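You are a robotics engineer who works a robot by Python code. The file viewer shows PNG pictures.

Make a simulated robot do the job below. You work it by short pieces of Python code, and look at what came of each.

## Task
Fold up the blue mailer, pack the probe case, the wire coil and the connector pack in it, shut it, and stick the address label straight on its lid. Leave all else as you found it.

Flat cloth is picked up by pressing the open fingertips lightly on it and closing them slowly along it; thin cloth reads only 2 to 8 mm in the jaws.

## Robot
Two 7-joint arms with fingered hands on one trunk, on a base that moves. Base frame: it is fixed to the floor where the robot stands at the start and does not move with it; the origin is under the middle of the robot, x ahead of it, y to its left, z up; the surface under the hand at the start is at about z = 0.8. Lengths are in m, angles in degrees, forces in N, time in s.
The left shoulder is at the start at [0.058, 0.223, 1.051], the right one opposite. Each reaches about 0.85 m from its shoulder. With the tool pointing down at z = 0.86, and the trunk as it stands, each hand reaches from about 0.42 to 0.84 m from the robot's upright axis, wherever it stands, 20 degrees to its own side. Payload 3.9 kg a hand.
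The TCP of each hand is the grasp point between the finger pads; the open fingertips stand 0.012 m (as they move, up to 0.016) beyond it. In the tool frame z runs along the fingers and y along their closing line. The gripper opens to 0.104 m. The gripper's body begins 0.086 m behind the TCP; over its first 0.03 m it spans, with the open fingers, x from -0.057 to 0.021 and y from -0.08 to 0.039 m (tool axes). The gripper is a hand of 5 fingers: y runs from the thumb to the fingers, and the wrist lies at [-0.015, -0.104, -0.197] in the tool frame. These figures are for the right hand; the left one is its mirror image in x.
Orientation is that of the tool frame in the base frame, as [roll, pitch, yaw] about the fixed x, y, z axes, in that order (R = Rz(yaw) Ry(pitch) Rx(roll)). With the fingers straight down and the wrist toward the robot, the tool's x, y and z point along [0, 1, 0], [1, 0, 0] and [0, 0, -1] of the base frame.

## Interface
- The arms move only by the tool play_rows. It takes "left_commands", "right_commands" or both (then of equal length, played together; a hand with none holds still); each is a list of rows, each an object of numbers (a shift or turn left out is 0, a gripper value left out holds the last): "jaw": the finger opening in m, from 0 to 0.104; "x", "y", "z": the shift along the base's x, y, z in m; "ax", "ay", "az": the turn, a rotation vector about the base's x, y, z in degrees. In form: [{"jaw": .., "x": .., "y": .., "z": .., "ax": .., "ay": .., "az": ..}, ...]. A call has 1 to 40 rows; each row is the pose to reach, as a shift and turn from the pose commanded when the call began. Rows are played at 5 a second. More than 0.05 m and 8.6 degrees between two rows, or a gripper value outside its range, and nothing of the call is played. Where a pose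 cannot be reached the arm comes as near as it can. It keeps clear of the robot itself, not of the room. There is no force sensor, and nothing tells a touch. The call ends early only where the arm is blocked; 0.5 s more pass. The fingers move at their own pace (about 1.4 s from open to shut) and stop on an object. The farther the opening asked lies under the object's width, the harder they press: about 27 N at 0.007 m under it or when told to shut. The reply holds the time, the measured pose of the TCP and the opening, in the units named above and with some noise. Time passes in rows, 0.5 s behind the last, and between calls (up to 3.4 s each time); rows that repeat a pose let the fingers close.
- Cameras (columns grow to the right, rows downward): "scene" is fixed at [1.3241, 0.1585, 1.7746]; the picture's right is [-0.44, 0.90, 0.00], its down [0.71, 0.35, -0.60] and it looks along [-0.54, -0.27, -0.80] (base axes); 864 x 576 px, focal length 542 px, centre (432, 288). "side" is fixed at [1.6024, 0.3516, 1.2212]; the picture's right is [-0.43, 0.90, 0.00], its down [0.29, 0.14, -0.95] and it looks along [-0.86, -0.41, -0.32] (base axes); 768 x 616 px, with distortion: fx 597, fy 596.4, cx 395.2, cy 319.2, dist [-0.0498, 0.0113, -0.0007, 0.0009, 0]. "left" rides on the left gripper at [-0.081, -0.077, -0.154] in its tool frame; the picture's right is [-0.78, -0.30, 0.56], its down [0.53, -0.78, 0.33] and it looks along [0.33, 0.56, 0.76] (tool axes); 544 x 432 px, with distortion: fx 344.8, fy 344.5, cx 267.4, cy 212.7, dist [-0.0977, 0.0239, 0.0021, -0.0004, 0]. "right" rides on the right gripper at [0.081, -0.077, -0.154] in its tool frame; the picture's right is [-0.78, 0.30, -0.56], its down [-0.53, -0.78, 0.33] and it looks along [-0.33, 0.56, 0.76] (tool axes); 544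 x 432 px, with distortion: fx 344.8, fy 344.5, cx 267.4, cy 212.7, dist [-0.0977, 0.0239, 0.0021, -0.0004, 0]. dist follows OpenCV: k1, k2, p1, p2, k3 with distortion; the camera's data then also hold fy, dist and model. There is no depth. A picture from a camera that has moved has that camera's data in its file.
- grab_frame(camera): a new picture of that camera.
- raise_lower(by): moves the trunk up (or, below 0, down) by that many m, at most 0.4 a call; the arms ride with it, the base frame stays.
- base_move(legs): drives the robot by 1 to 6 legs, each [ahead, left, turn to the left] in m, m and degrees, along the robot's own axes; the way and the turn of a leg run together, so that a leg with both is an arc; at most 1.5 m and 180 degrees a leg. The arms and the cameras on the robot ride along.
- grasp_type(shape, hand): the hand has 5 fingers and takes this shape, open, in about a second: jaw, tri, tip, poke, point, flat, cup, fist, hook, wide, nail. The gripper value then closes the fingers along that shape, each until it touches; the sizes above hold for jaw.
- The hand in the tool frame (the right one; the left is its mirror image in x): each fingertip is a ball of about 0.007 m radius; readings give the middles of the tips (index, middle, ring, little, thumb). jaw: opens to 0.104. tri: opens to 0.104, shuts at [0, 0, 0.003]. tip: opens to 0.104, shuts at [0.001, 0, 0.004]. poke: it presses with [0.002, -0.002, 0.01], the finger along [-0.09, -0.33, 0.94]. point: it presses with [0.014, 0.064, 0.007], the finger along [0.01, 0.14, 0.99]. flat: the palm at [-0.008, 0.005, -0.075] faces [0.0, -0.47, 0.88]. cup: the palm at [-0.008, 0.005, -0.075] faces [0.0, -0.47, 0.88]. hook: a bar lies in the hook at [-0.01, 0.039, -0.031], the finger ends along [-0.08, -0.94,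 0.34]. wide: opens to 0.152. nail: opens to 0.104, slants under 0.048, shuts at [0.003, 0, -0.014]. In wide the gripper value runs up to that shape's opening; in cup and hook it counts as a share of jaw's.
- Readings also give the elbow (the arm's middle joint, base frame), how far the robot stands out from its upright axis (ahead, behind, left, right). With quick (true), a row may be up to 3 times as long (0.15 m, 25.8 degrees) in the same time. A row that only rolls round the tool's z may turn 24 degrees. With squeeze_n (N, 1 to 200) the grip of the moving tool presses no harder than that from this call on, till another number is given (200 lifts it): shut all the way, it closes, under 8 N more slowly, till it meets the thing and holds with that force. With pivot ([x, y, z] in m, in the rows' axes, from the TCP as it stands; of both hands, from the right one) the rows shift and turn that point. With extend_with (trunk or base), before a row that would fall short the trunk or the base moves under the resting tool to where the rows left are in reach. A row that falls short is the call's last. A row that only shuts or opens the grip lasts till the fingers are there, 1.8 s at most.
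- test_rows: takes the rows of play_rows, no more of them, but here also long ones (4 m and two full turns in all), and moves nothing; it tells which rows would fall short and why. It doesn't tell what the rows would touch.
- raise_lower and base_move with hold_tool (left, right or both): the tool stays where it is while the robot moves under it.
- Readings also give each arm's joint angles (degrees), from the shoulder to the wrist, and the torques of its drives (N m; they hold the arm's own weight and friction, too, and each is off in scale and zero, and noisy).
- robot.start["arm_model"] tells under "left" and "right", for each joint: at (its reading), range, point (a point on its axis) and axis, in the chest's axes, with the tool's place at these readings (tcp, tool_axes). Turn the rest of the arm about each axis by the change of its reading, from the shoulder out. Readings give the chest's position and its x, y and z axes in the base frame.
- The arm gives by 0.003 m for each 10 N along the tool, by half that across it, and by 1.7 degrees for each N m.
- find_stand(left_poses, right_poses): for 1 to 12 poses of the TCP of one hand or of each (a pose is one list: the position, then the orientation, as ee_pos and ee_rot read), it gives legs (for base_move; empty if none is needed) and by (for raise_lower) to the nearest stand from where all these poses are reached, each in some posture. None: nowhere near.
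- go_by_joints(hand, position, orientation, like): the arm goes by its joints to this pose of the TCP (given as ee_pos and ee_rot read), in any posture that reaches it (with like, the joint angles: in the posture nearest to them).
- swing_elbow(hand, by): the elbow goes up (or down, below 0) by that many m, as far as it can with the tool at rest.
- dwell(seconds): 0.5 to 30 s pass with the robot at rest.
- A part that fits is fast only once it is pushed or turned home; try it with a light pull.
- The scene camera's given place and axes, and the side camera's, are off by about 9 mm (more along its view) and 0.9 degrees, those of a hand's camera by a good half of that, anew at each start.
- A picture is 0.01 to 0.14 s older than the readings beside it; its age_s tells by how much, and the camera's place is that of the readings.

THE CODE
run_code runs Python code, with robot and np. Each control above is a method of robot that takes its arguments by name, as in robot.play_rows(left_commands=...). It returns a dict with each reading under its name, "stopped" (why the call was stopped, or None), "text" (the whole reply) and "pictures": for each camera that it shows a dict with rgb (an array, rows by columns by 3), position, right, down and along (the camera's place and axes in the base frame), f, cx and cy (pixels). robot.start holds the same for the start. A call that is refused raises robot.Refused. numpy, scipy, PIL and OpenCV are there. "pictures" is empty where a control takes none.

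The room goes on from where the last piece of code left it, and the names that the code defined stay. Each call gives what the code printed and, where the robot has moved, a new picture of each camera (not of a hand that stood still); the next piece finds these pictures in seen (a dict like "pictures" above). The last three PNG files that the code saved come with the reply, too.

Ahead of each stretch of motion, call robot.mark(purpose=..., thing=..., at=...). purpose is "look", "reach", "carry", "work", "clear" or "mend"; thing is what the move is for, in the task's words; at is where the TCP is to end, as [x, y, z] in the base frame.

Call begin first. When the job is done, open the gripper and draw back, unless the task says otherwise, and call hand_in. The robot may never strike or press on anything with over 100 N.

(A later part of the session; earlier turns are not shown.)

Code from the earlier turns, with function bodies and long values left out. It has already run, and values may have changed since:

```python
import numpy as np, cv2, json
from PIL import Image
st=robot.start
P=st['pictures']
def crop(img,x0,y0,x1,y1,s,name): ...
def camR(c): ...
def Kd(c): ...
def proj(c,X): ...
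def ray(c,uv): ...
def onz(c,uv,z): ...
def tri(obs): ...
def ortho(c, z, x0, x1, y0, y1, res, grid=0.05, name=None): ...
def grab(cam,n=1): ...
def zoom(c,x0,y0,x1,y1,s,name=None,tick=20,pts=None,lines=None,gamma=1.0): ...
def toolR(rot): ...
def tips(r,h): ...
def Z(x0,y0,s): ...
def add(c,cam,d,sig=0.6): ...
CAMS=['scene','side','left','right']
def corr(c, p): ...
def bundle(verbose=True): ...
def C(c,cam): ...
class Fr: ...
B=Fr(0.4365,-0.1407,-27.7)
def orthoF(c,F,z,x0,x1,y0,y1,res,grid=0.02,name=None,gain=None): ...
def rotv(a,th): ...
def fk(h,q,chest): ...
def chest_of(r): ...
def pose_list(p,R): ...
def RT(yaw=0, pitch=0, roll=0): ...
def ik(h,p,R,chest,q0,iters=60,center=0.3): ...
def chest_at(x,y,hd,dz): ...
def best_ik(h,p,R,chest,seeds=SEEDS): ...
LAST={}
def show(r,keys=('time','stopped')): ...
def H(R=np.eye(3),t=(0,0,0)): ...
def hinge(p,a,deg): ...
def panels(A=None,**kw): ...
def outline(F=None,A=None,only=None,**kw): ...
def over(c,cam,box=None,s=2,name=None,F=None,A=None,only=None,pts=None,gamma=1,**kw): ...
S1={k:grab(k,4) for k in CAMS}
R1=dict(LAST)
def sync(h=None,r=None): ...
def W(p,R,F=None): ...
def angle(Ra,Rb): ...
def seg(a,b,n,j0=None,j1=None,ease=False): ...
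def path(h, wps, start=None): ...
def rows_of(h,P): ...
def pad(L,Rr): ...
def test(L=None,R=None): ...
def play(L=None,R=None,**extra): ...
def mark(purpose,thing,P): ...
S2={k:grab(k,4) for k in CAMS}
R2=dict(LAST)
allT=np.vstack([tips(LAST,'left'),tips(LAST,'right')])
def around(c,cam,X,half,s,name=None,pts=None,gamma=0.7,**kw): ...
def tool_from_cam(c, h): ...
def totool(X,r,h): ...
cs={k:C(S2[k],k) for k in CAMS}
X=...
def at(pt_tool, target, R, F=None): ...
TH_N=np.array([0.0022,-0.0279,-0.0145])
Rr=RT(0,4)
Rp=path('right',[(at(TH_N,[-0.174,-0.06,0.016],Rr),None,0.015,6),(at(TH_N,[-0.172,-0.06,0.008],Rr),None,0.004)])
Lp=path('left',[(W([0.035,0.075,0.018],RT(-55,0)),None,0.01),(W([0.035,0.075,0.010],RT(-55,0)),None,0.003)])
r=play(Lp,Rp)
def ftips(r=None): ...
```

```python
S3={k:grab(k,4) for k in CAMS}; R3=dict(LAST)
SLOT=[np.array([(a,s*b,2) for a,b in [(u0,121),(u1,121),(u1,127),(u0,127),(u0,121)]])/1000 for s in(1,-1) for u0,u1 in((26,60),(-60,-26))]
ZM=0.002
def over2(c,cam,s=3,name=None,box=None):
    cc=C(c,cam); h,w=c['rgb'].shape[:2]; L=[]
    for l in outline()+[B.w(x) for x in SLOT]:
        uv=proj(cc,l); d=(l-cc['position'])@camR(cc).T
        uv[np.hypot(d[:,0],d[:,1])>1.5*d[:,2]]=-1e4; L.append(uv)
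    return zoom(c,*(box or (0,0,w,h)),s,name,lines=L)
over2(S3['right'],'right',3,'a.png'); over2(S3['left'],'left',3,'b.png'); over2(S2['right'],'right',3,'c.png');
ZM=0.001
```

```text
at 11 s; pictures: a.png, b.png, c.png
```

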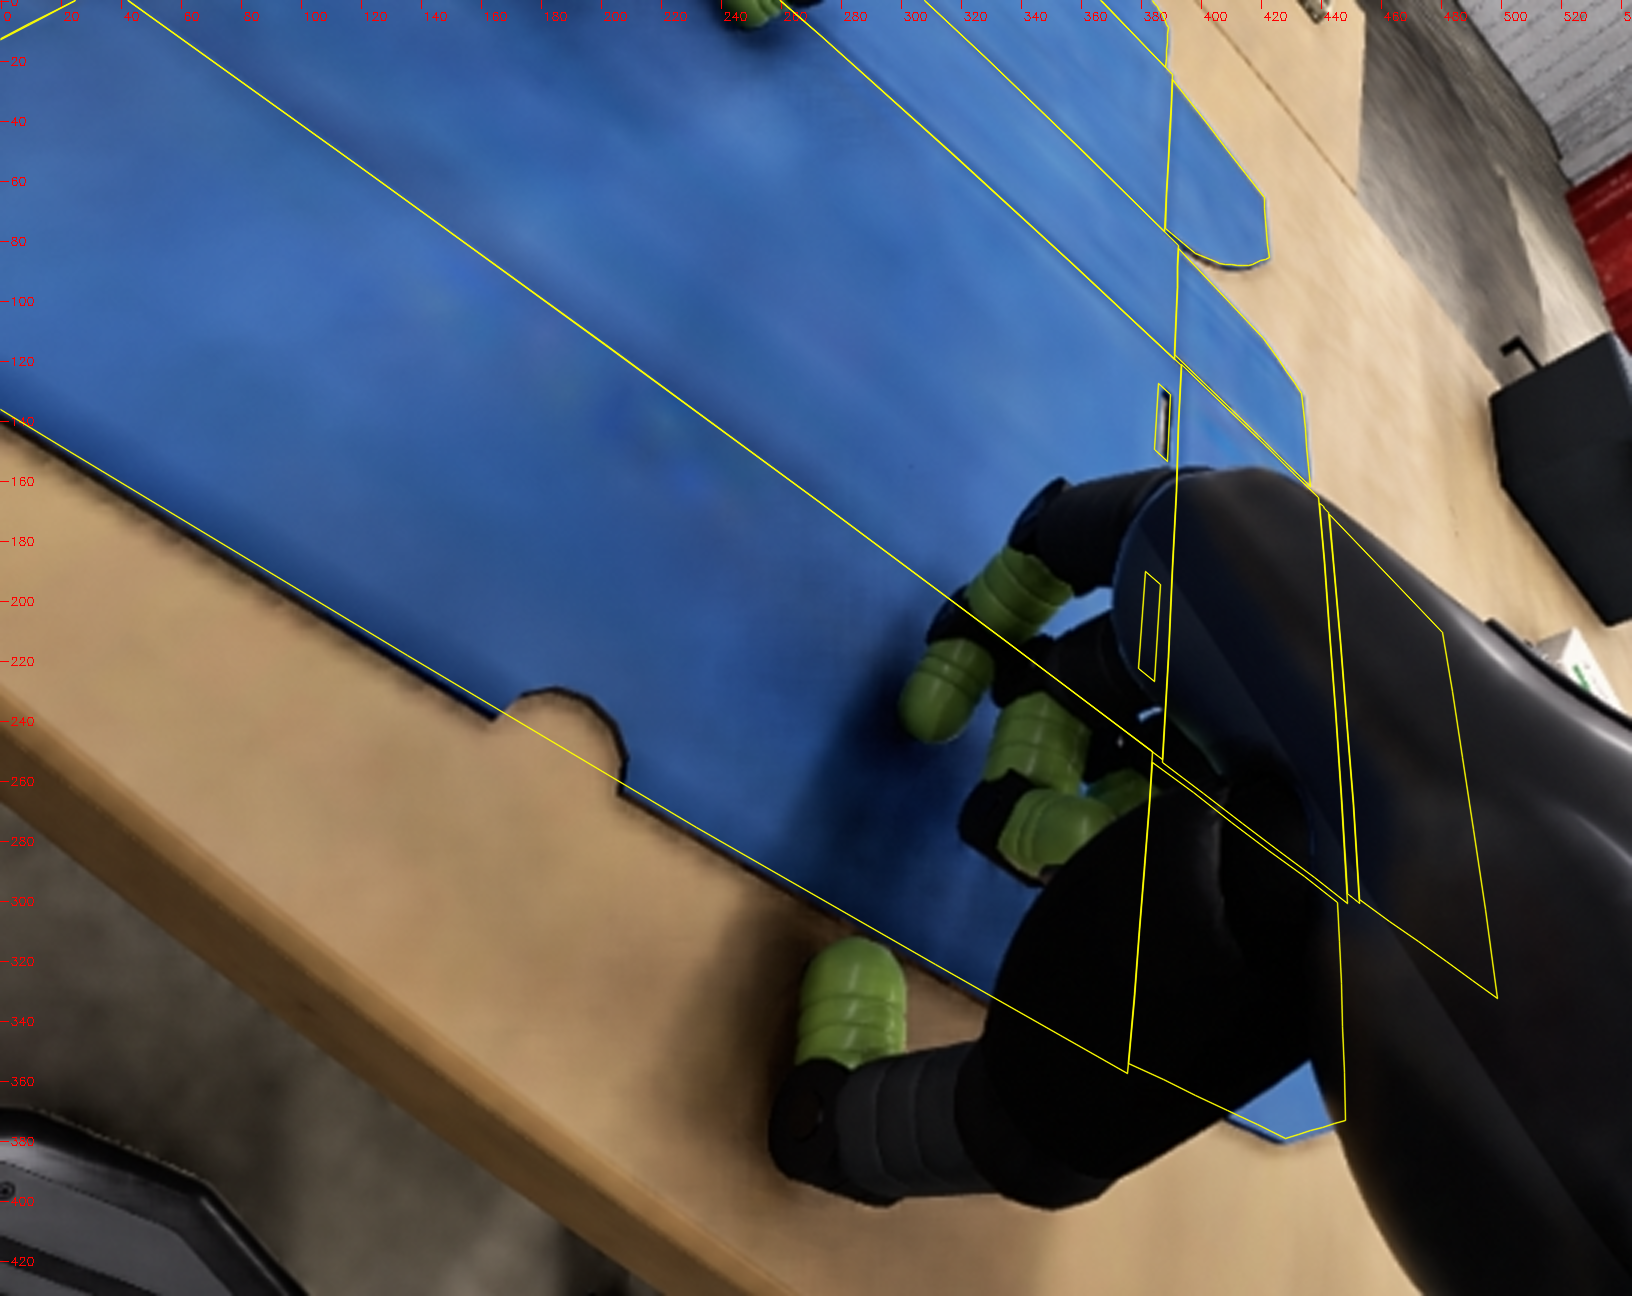

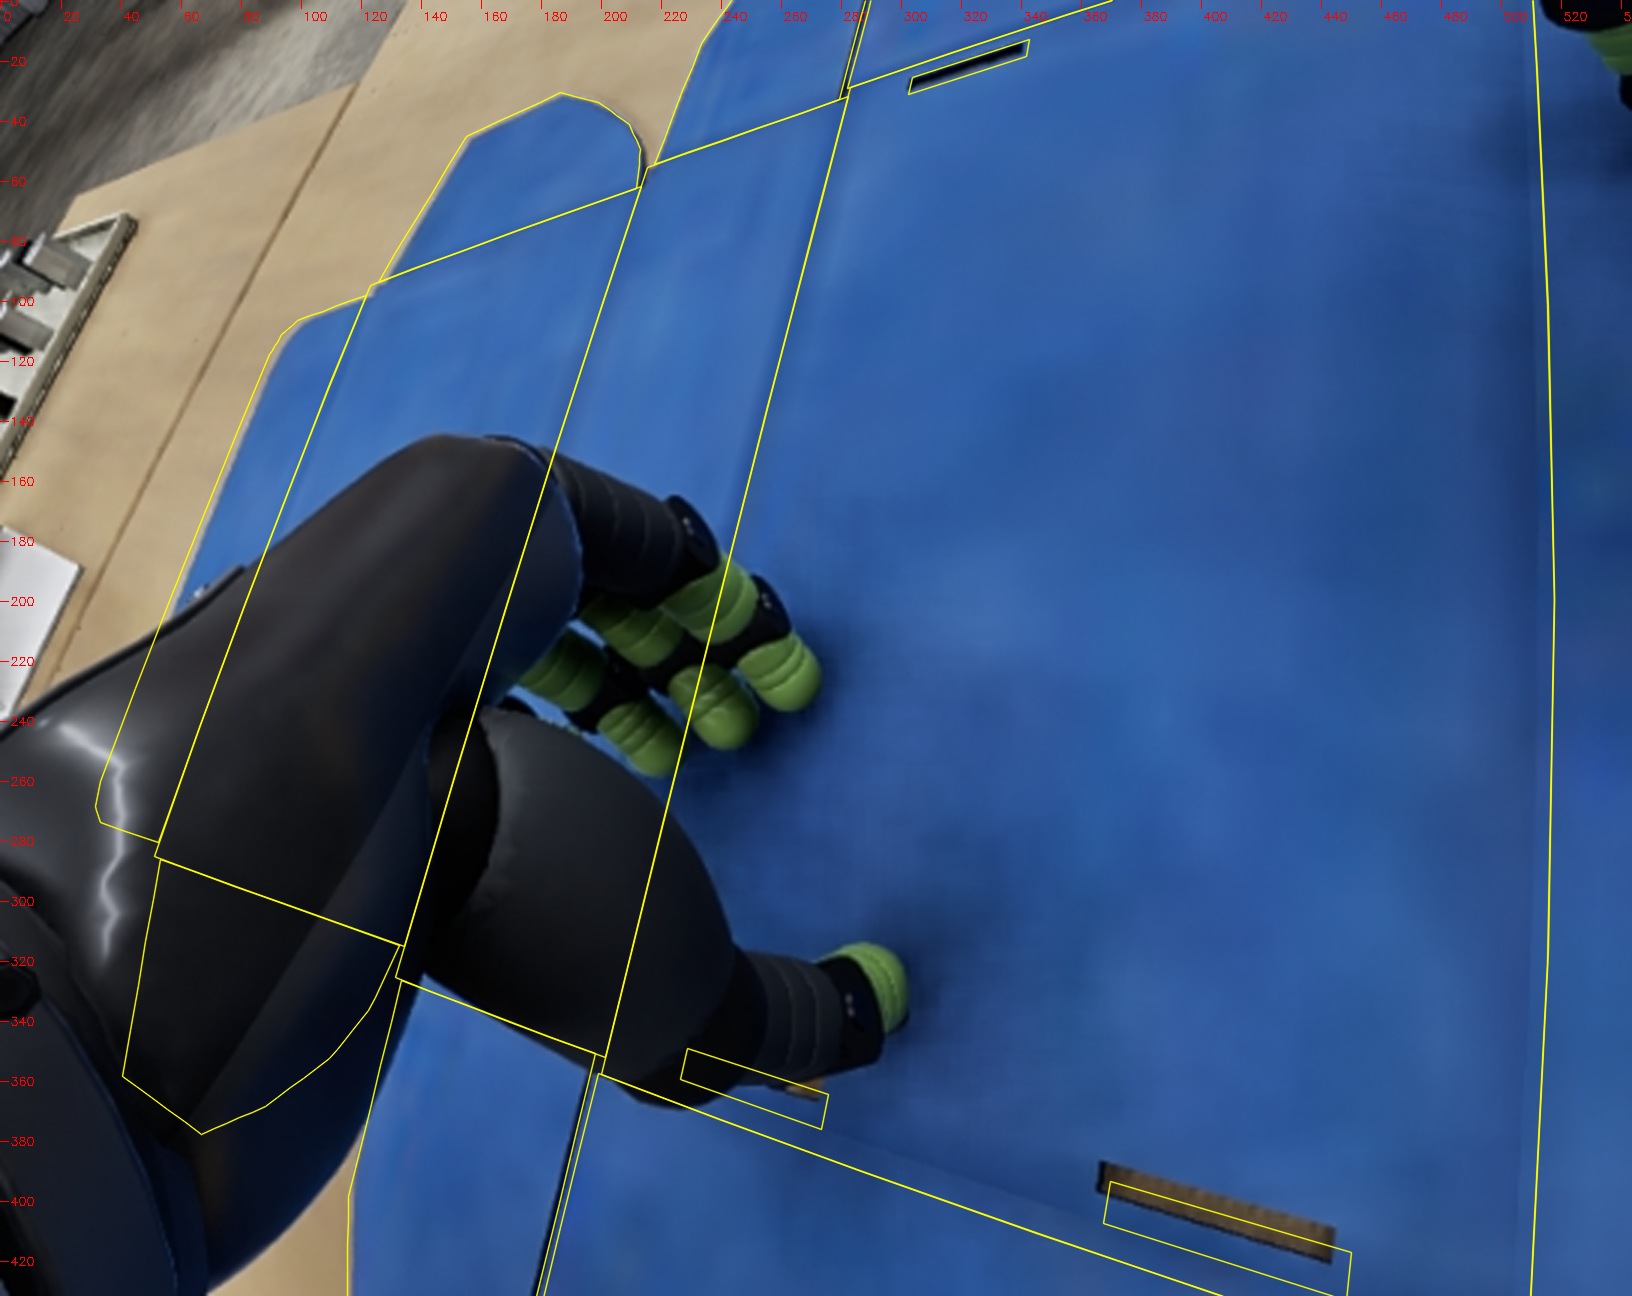

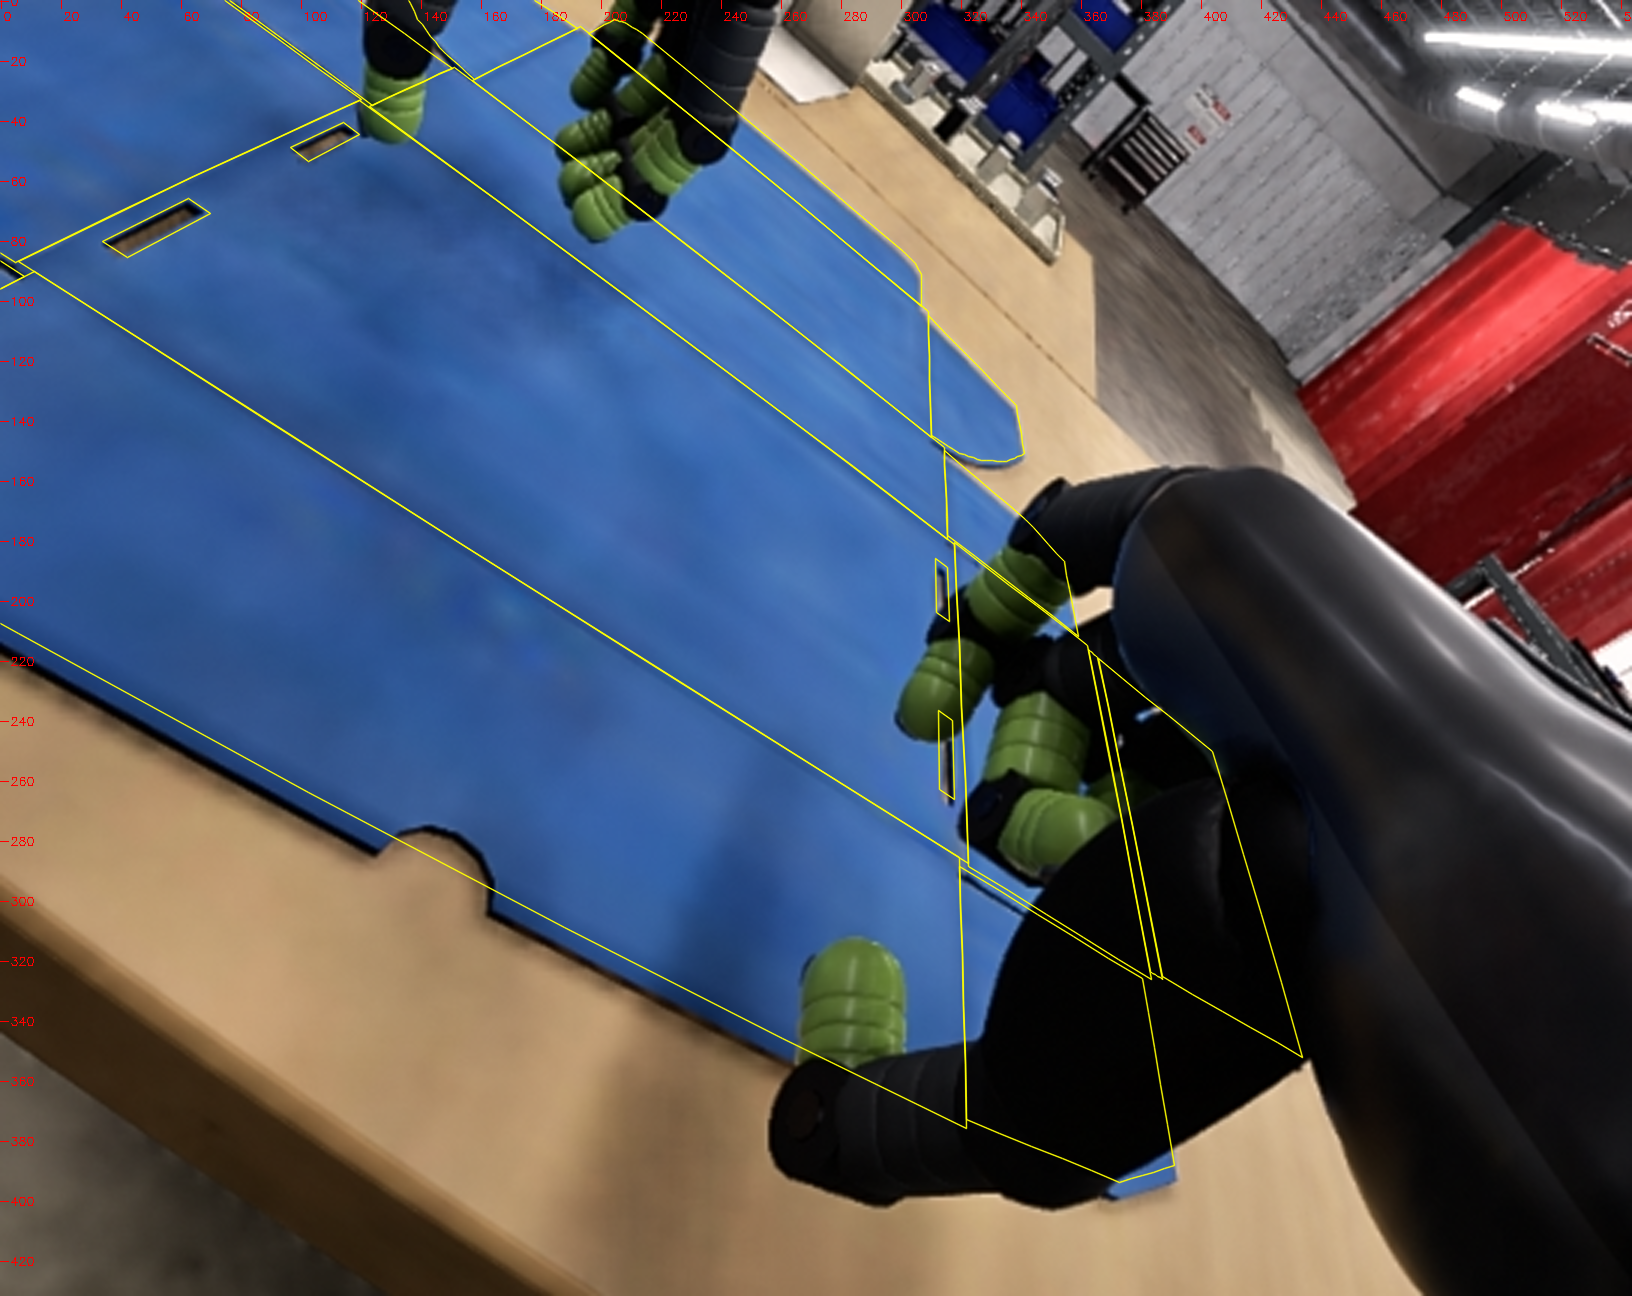

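```python
a=zoom(S2['right'],250,290,320,360,10,gamma=0.6,tick=10); b=zoom(S3['right'],250,290,320,360,10,gamma=0.6,tick=10)
c=zoom(S2['right'],280,200,350,270,10,gamma=0.5,tick=10); d=zoom(S3['right'],280,200,350,270,10,gamma=0.5,tick=10)
Image.fromarray(np.vstack([np.hstack([a,b]),np.hstack([c,d])])).save('a.png')
X=np.array(LAST['right_ee_pos'])+[0,0,0.03]; allT=np.vstack([tips(LAST,'left'),tips(LAST,'right')])
Image.fromarray(np.hstack([around(S3['scene'],'scene',X,40,10,pts=allT),around(S3['side'],'side',X,40,10,pts=allT)])).save('b.png')
for r in(R1,R2,R3):
    for h in('left','right'):
        p,Rr_,pts,axs=fk(h,r[h+'_joint angles'],chest_of(r)); print(h,np.round((np.array(r[h+'_ee_pos'])-p)*1000,1),np.round((np.array(r[h+'_elbow'])-pts[3])*1000,1),round(angle(Rr_,toolR(r[h+'_ee_rot'])),2),r['chest position'])
```

```text
left [  5.2 -15.7  -0.8] [-6.1  2.3  2.4] 1.18 [0.0078, 0.0718, 1.2116]
right [  6.4 -16.7  -8.9] [-6.3  2.1 -0.2] 0.89 [0.0078, 0.0718, 1.2116]
left [ 4.1 -9.2 -2.3] [-8.8  1.   6.1] 0.96 [0.0072, 0.0723, 1.2109]
right [ 4.5 -8.5 -1.4] [-2.9  1.4  2.6] 1.08 [0.0072, 0.0723, 1.2109]
left [  4.9 -10.3  -3.2] [-5.1 -3.3  2.7] 1.05 [0.0071, 0.0736, 1.2128]
right [ 3.7 -9.9 -4.3] [-3.4  3.6 -1.4] 1.02 [0.0071, 0.0736, 1.2128]
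at 11 s; pictures: a.png, b.png
```

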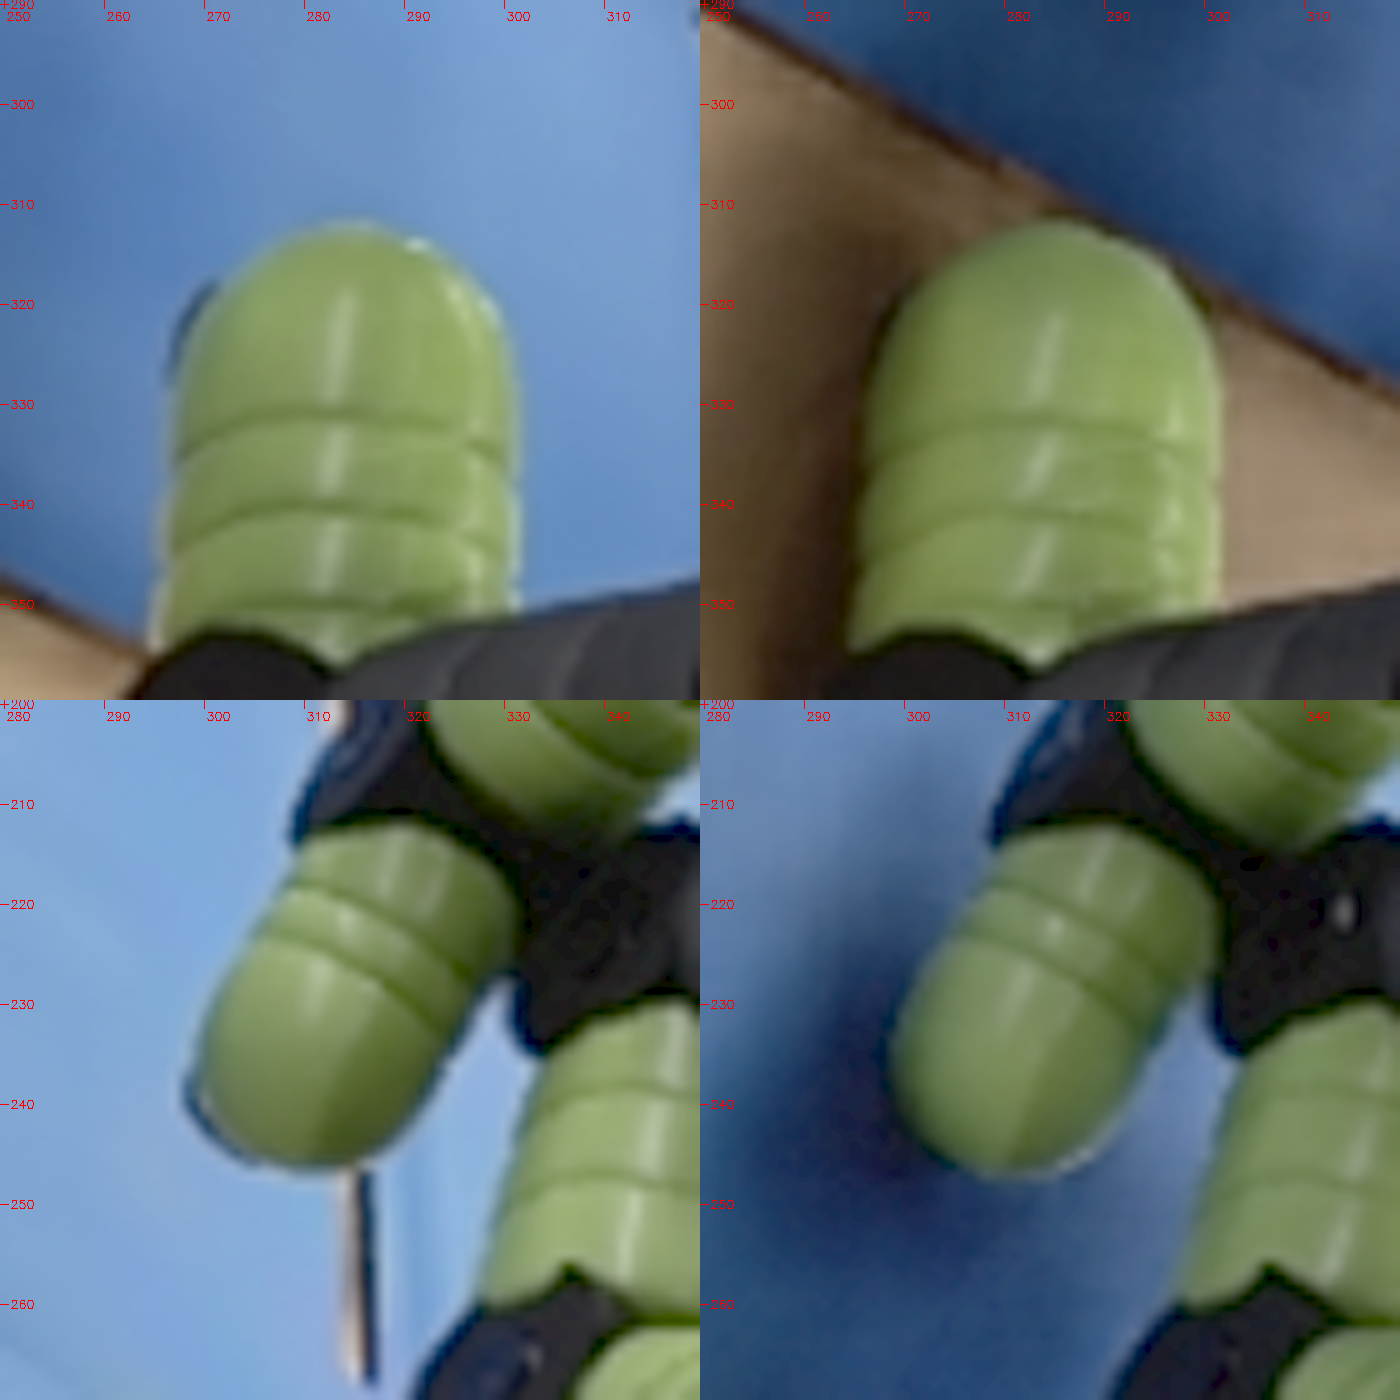

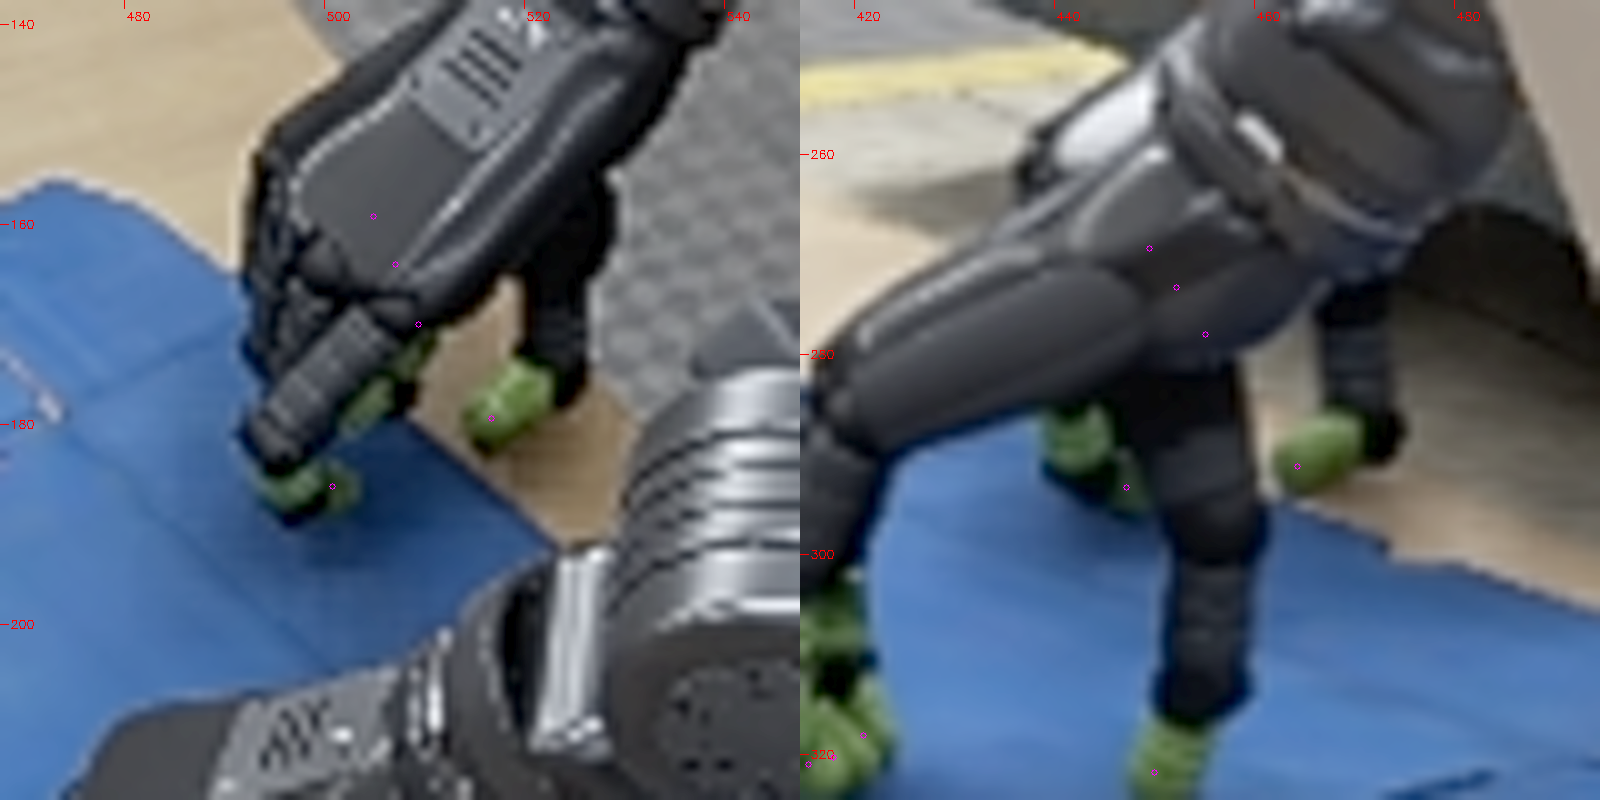

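```python
Rr=RT(0,6)
Rp=path('right',[(at(TH_N,[-0.171,-0.06,0.0052],Rr),None,0.003,2),(at(TH_N,[-0.159,-0.06,0.0052],Rr),None,0.003)])
mark('work','blue mailer front wall',Rp)
r=play(None,Rp); ftips()
def look(cams=('scene','side'),X=None,half=60,s=6,name='b.png',**kw):
    ims=[]
    for k in cams:
        c=grab(k,2); cc=C(c,k); uv=proj(cc,X); h,w=c['rgb'].shape[:2]
        x0=int(np.clip(uv[0]-half,0,w-2*half)); y0=int(np.clip(uv[1]-half,0,h-2*half))
        if kw.get('model',False): ims.append(over(c,k,(x0,y0,x0+2*half,y0+2*half),s,gamma=0.8))
        else: ims.append(zoom(c,x0,y0,x0+2*half,y0+2*half,s,gamma=0.8))
    Image.fromarray(np.hstack(ims)).save(name)
over2(grab('right',2),'right',3,'a.png'); look(X=B.w([-0.13,-0.06,0.02]))
```

```text
t 12.6 stopped None
  left B [34.5 75.2 15.1] rot [179.7, -0.2, 7.3] w 0.0502 jaw q [44.5, 32.2, -56.7, 90.3, 58.8, -55.6, -11.6] tq [10.85, 2.72, 4.76, 2.55, 0.18, -0.23, -0.18]
  right B [-129.8  -59.8   -3.9] rot [174.3, -0.1, 62.5] w 0.0404 nail q [-3.4, 11.0, -43.0, 123.6, -24.7, -80.8, 41.8] tq [4.08, -1.6, 1.89, 4.47, -0.55, 1.22, 0.06]
    right off cmd (B, mm) [-0.   2.4  2.4] deg 0.4
  left tips B: ix [49. 45. 11.] mid [62.1 55.4 11.8] th [ 15.5 102.7  12. ] tool ix/th [-0.0055, 0.0331, 0.0043] [0.0002, -0.0334, 0.0029]
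  right tips B: ix [-104.5  -58.5   13.1] mid [-139.   -69.5   42.3] th [-160.1  -58.7    8.2] tool ix/th [0.0012, 0.0269, -0.0144] [0.0012, -0.029, -0.0151]
at 13 s; pictures: scene, right, side, a.png, b.png
```

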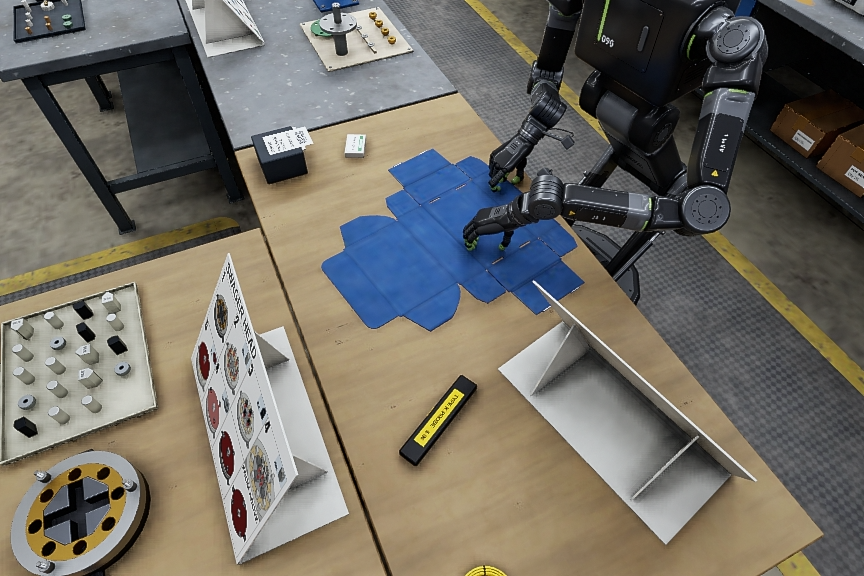

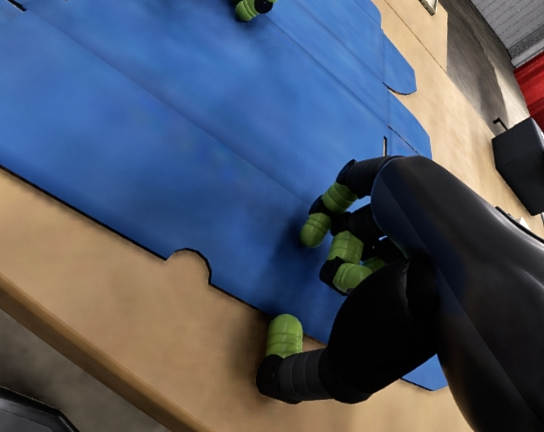

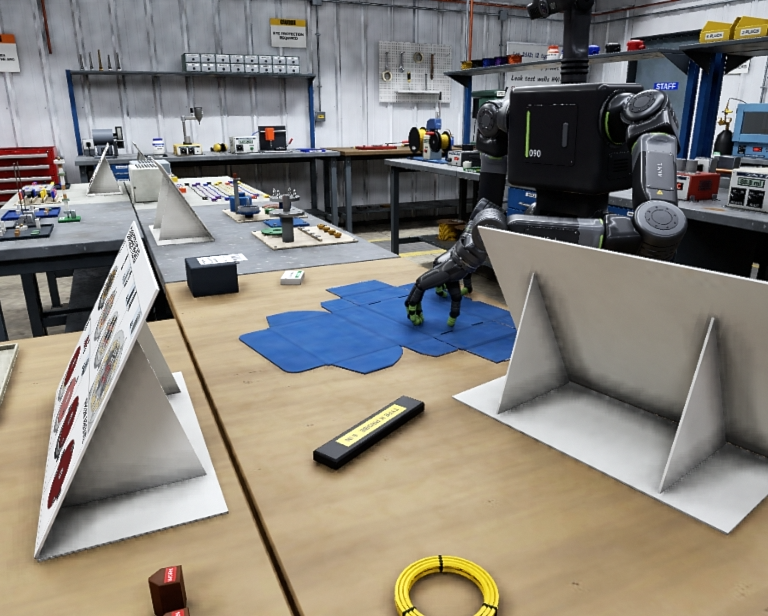

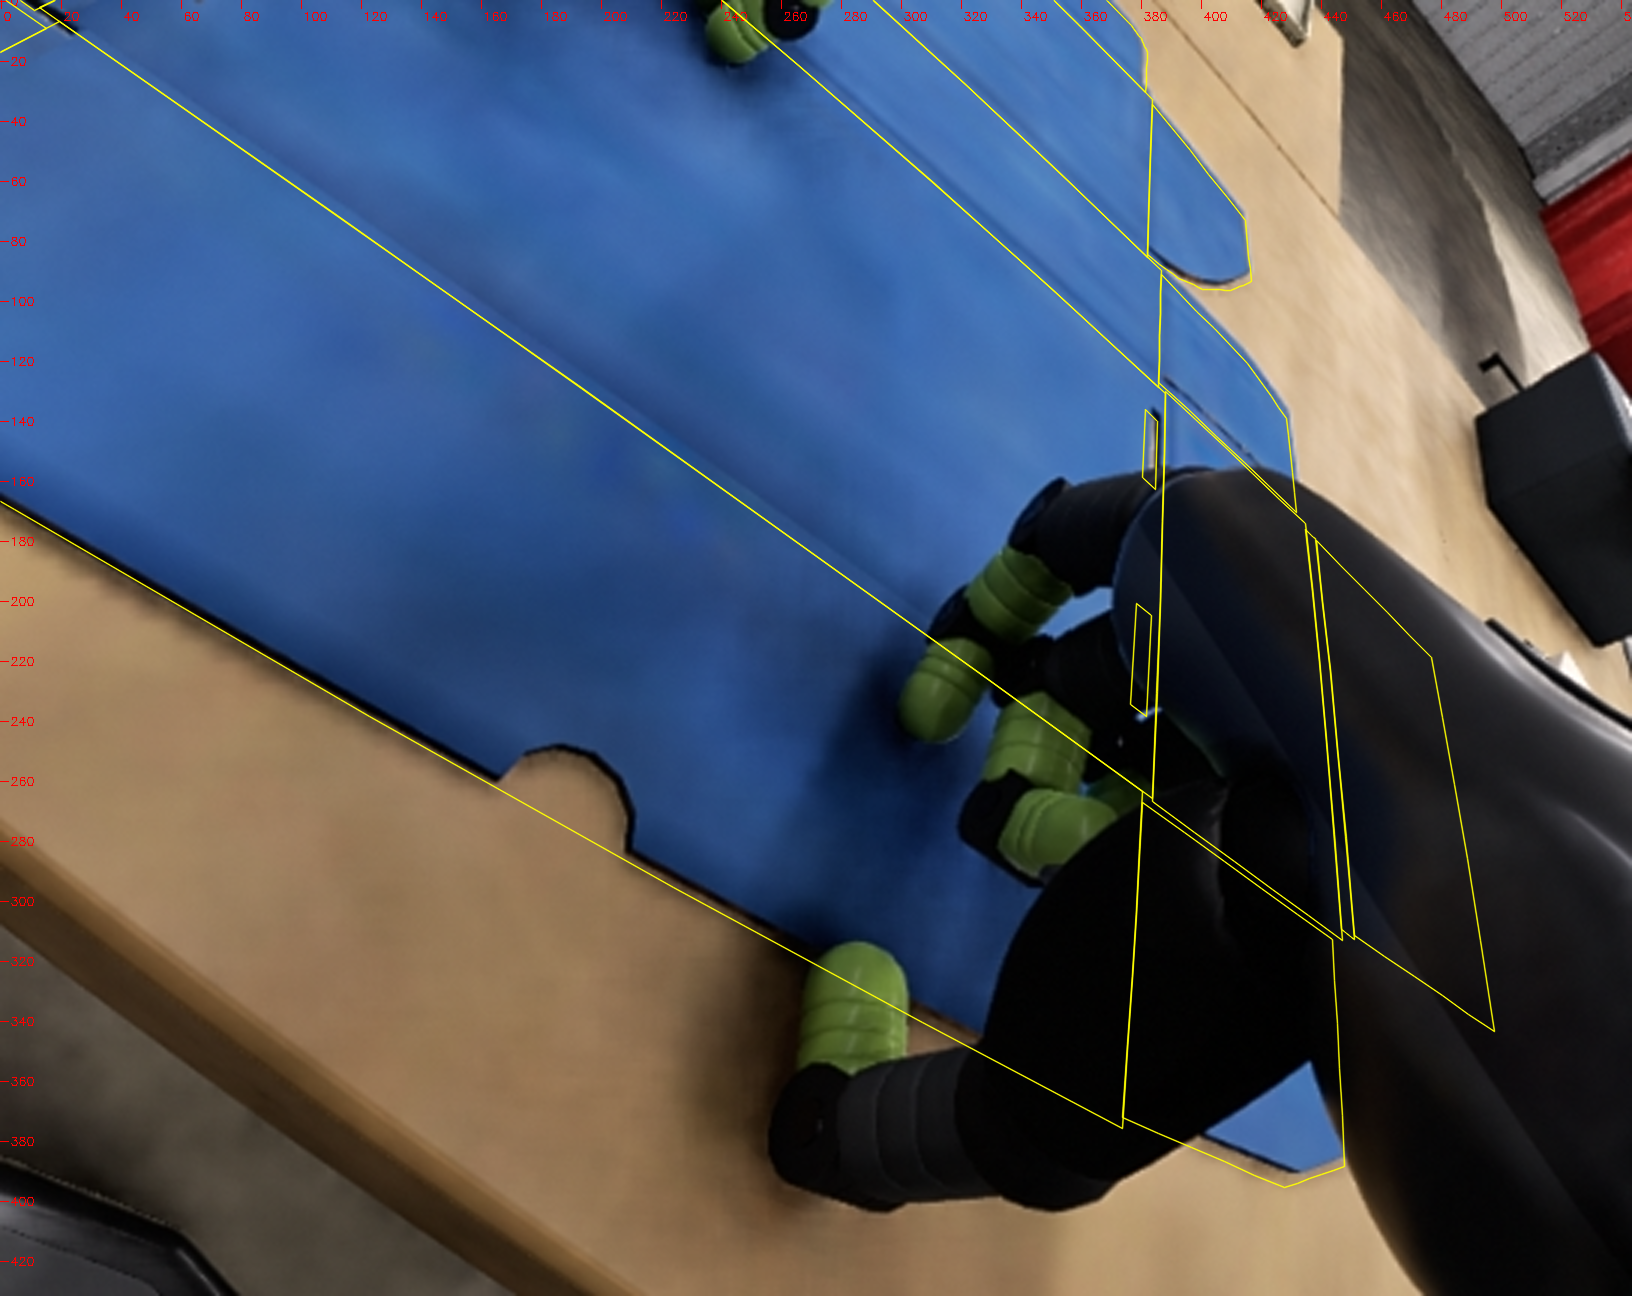

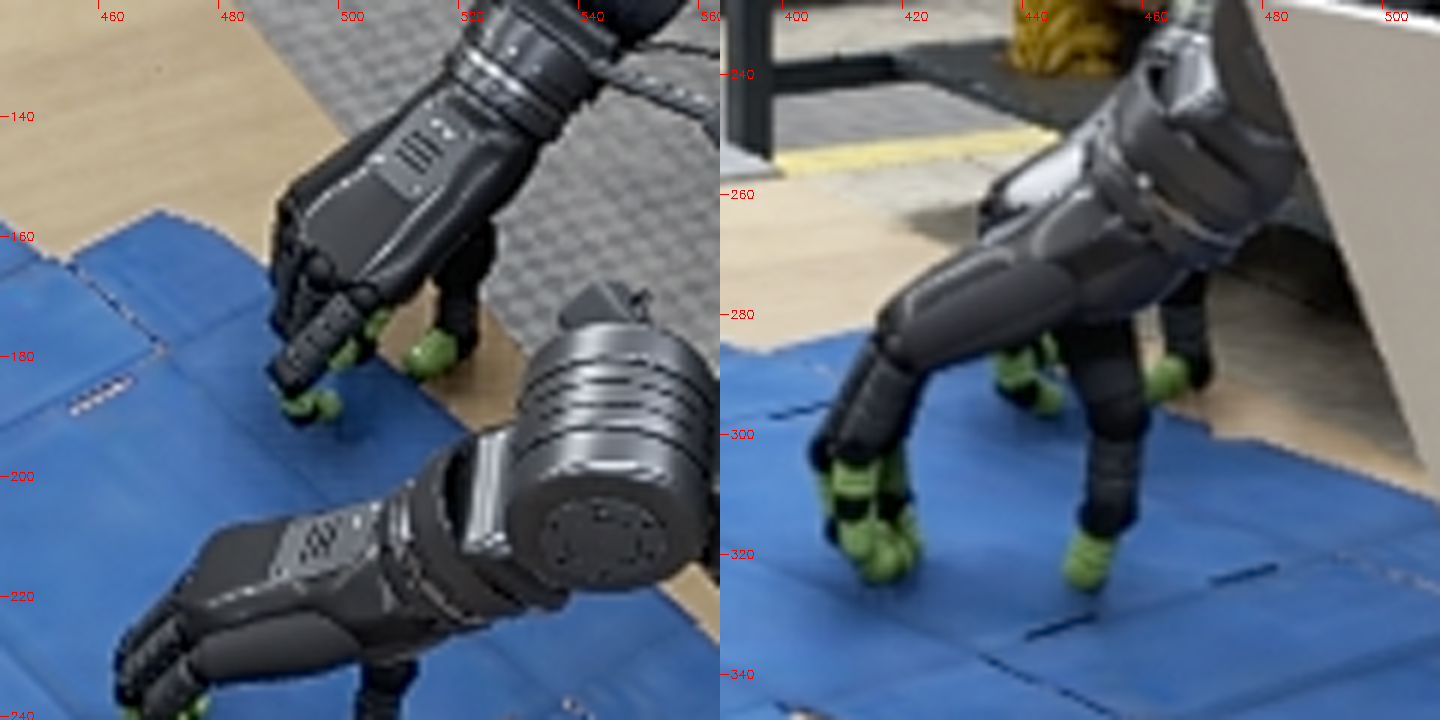

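```python
Rp=path('right',[(at(TH_N,[-0.158,-0.06,0.012],Rr),None,0.003,2),(at(TH_N,[-0.156,-0.06,0.022],Rr),None,0.004)])
mark('work','blue mailer front wall',Rp)
r=play(None,Rp); ftips()
over2(grab('right',2),'right',3,'a.png'); look(X=B.w([-0.13,-0.06,0.02]))
```

```text
t 14.3 stopped None
  left B [34.2 75.2 15.2] rot [179.8, 0.0, 7.2] w 0.0496 jaw q [44.6, 32.3, -56.7, 90.6, 58.7, -56.0, -11.4] tq [11.15, 2.5, 4.77, 1.6, 0.0, -0.06, -0.23]
  right B [-125.4  -59.4   11. ] rot [174.0, -0.1, 62.3] w 0.0401 nail q [0.6, 13.1, -45.9, 125.2, -23.1, -84.9, 44.5] tq [4.13, -2.16, 1.35, 7.36, -0.51, 0.71, 0.02]
    right off cmd (B, mm) [1.4 2.8 0.5] deg 0.1
  left tips B: ix [46.9 45.5 11.2] mid [61.  54.6 11.5] th [ 15.7 101.1  12. ] tool ix/th [-0.0065, 0.0316, 0.0041] [-0.0003, -0.0318, 0.0031]
  right tips B: ix [-100.1  -58.2   28.1] mid [-134.8  -69.1   57.1] th [-153.8  -56.9   23.1] tool ix/th [0.0012, 0.0269, -0.0144] [0.0025, -0.027, -0.015]
at 14 s; pictures: scene, right, side, a.png, b.png
```

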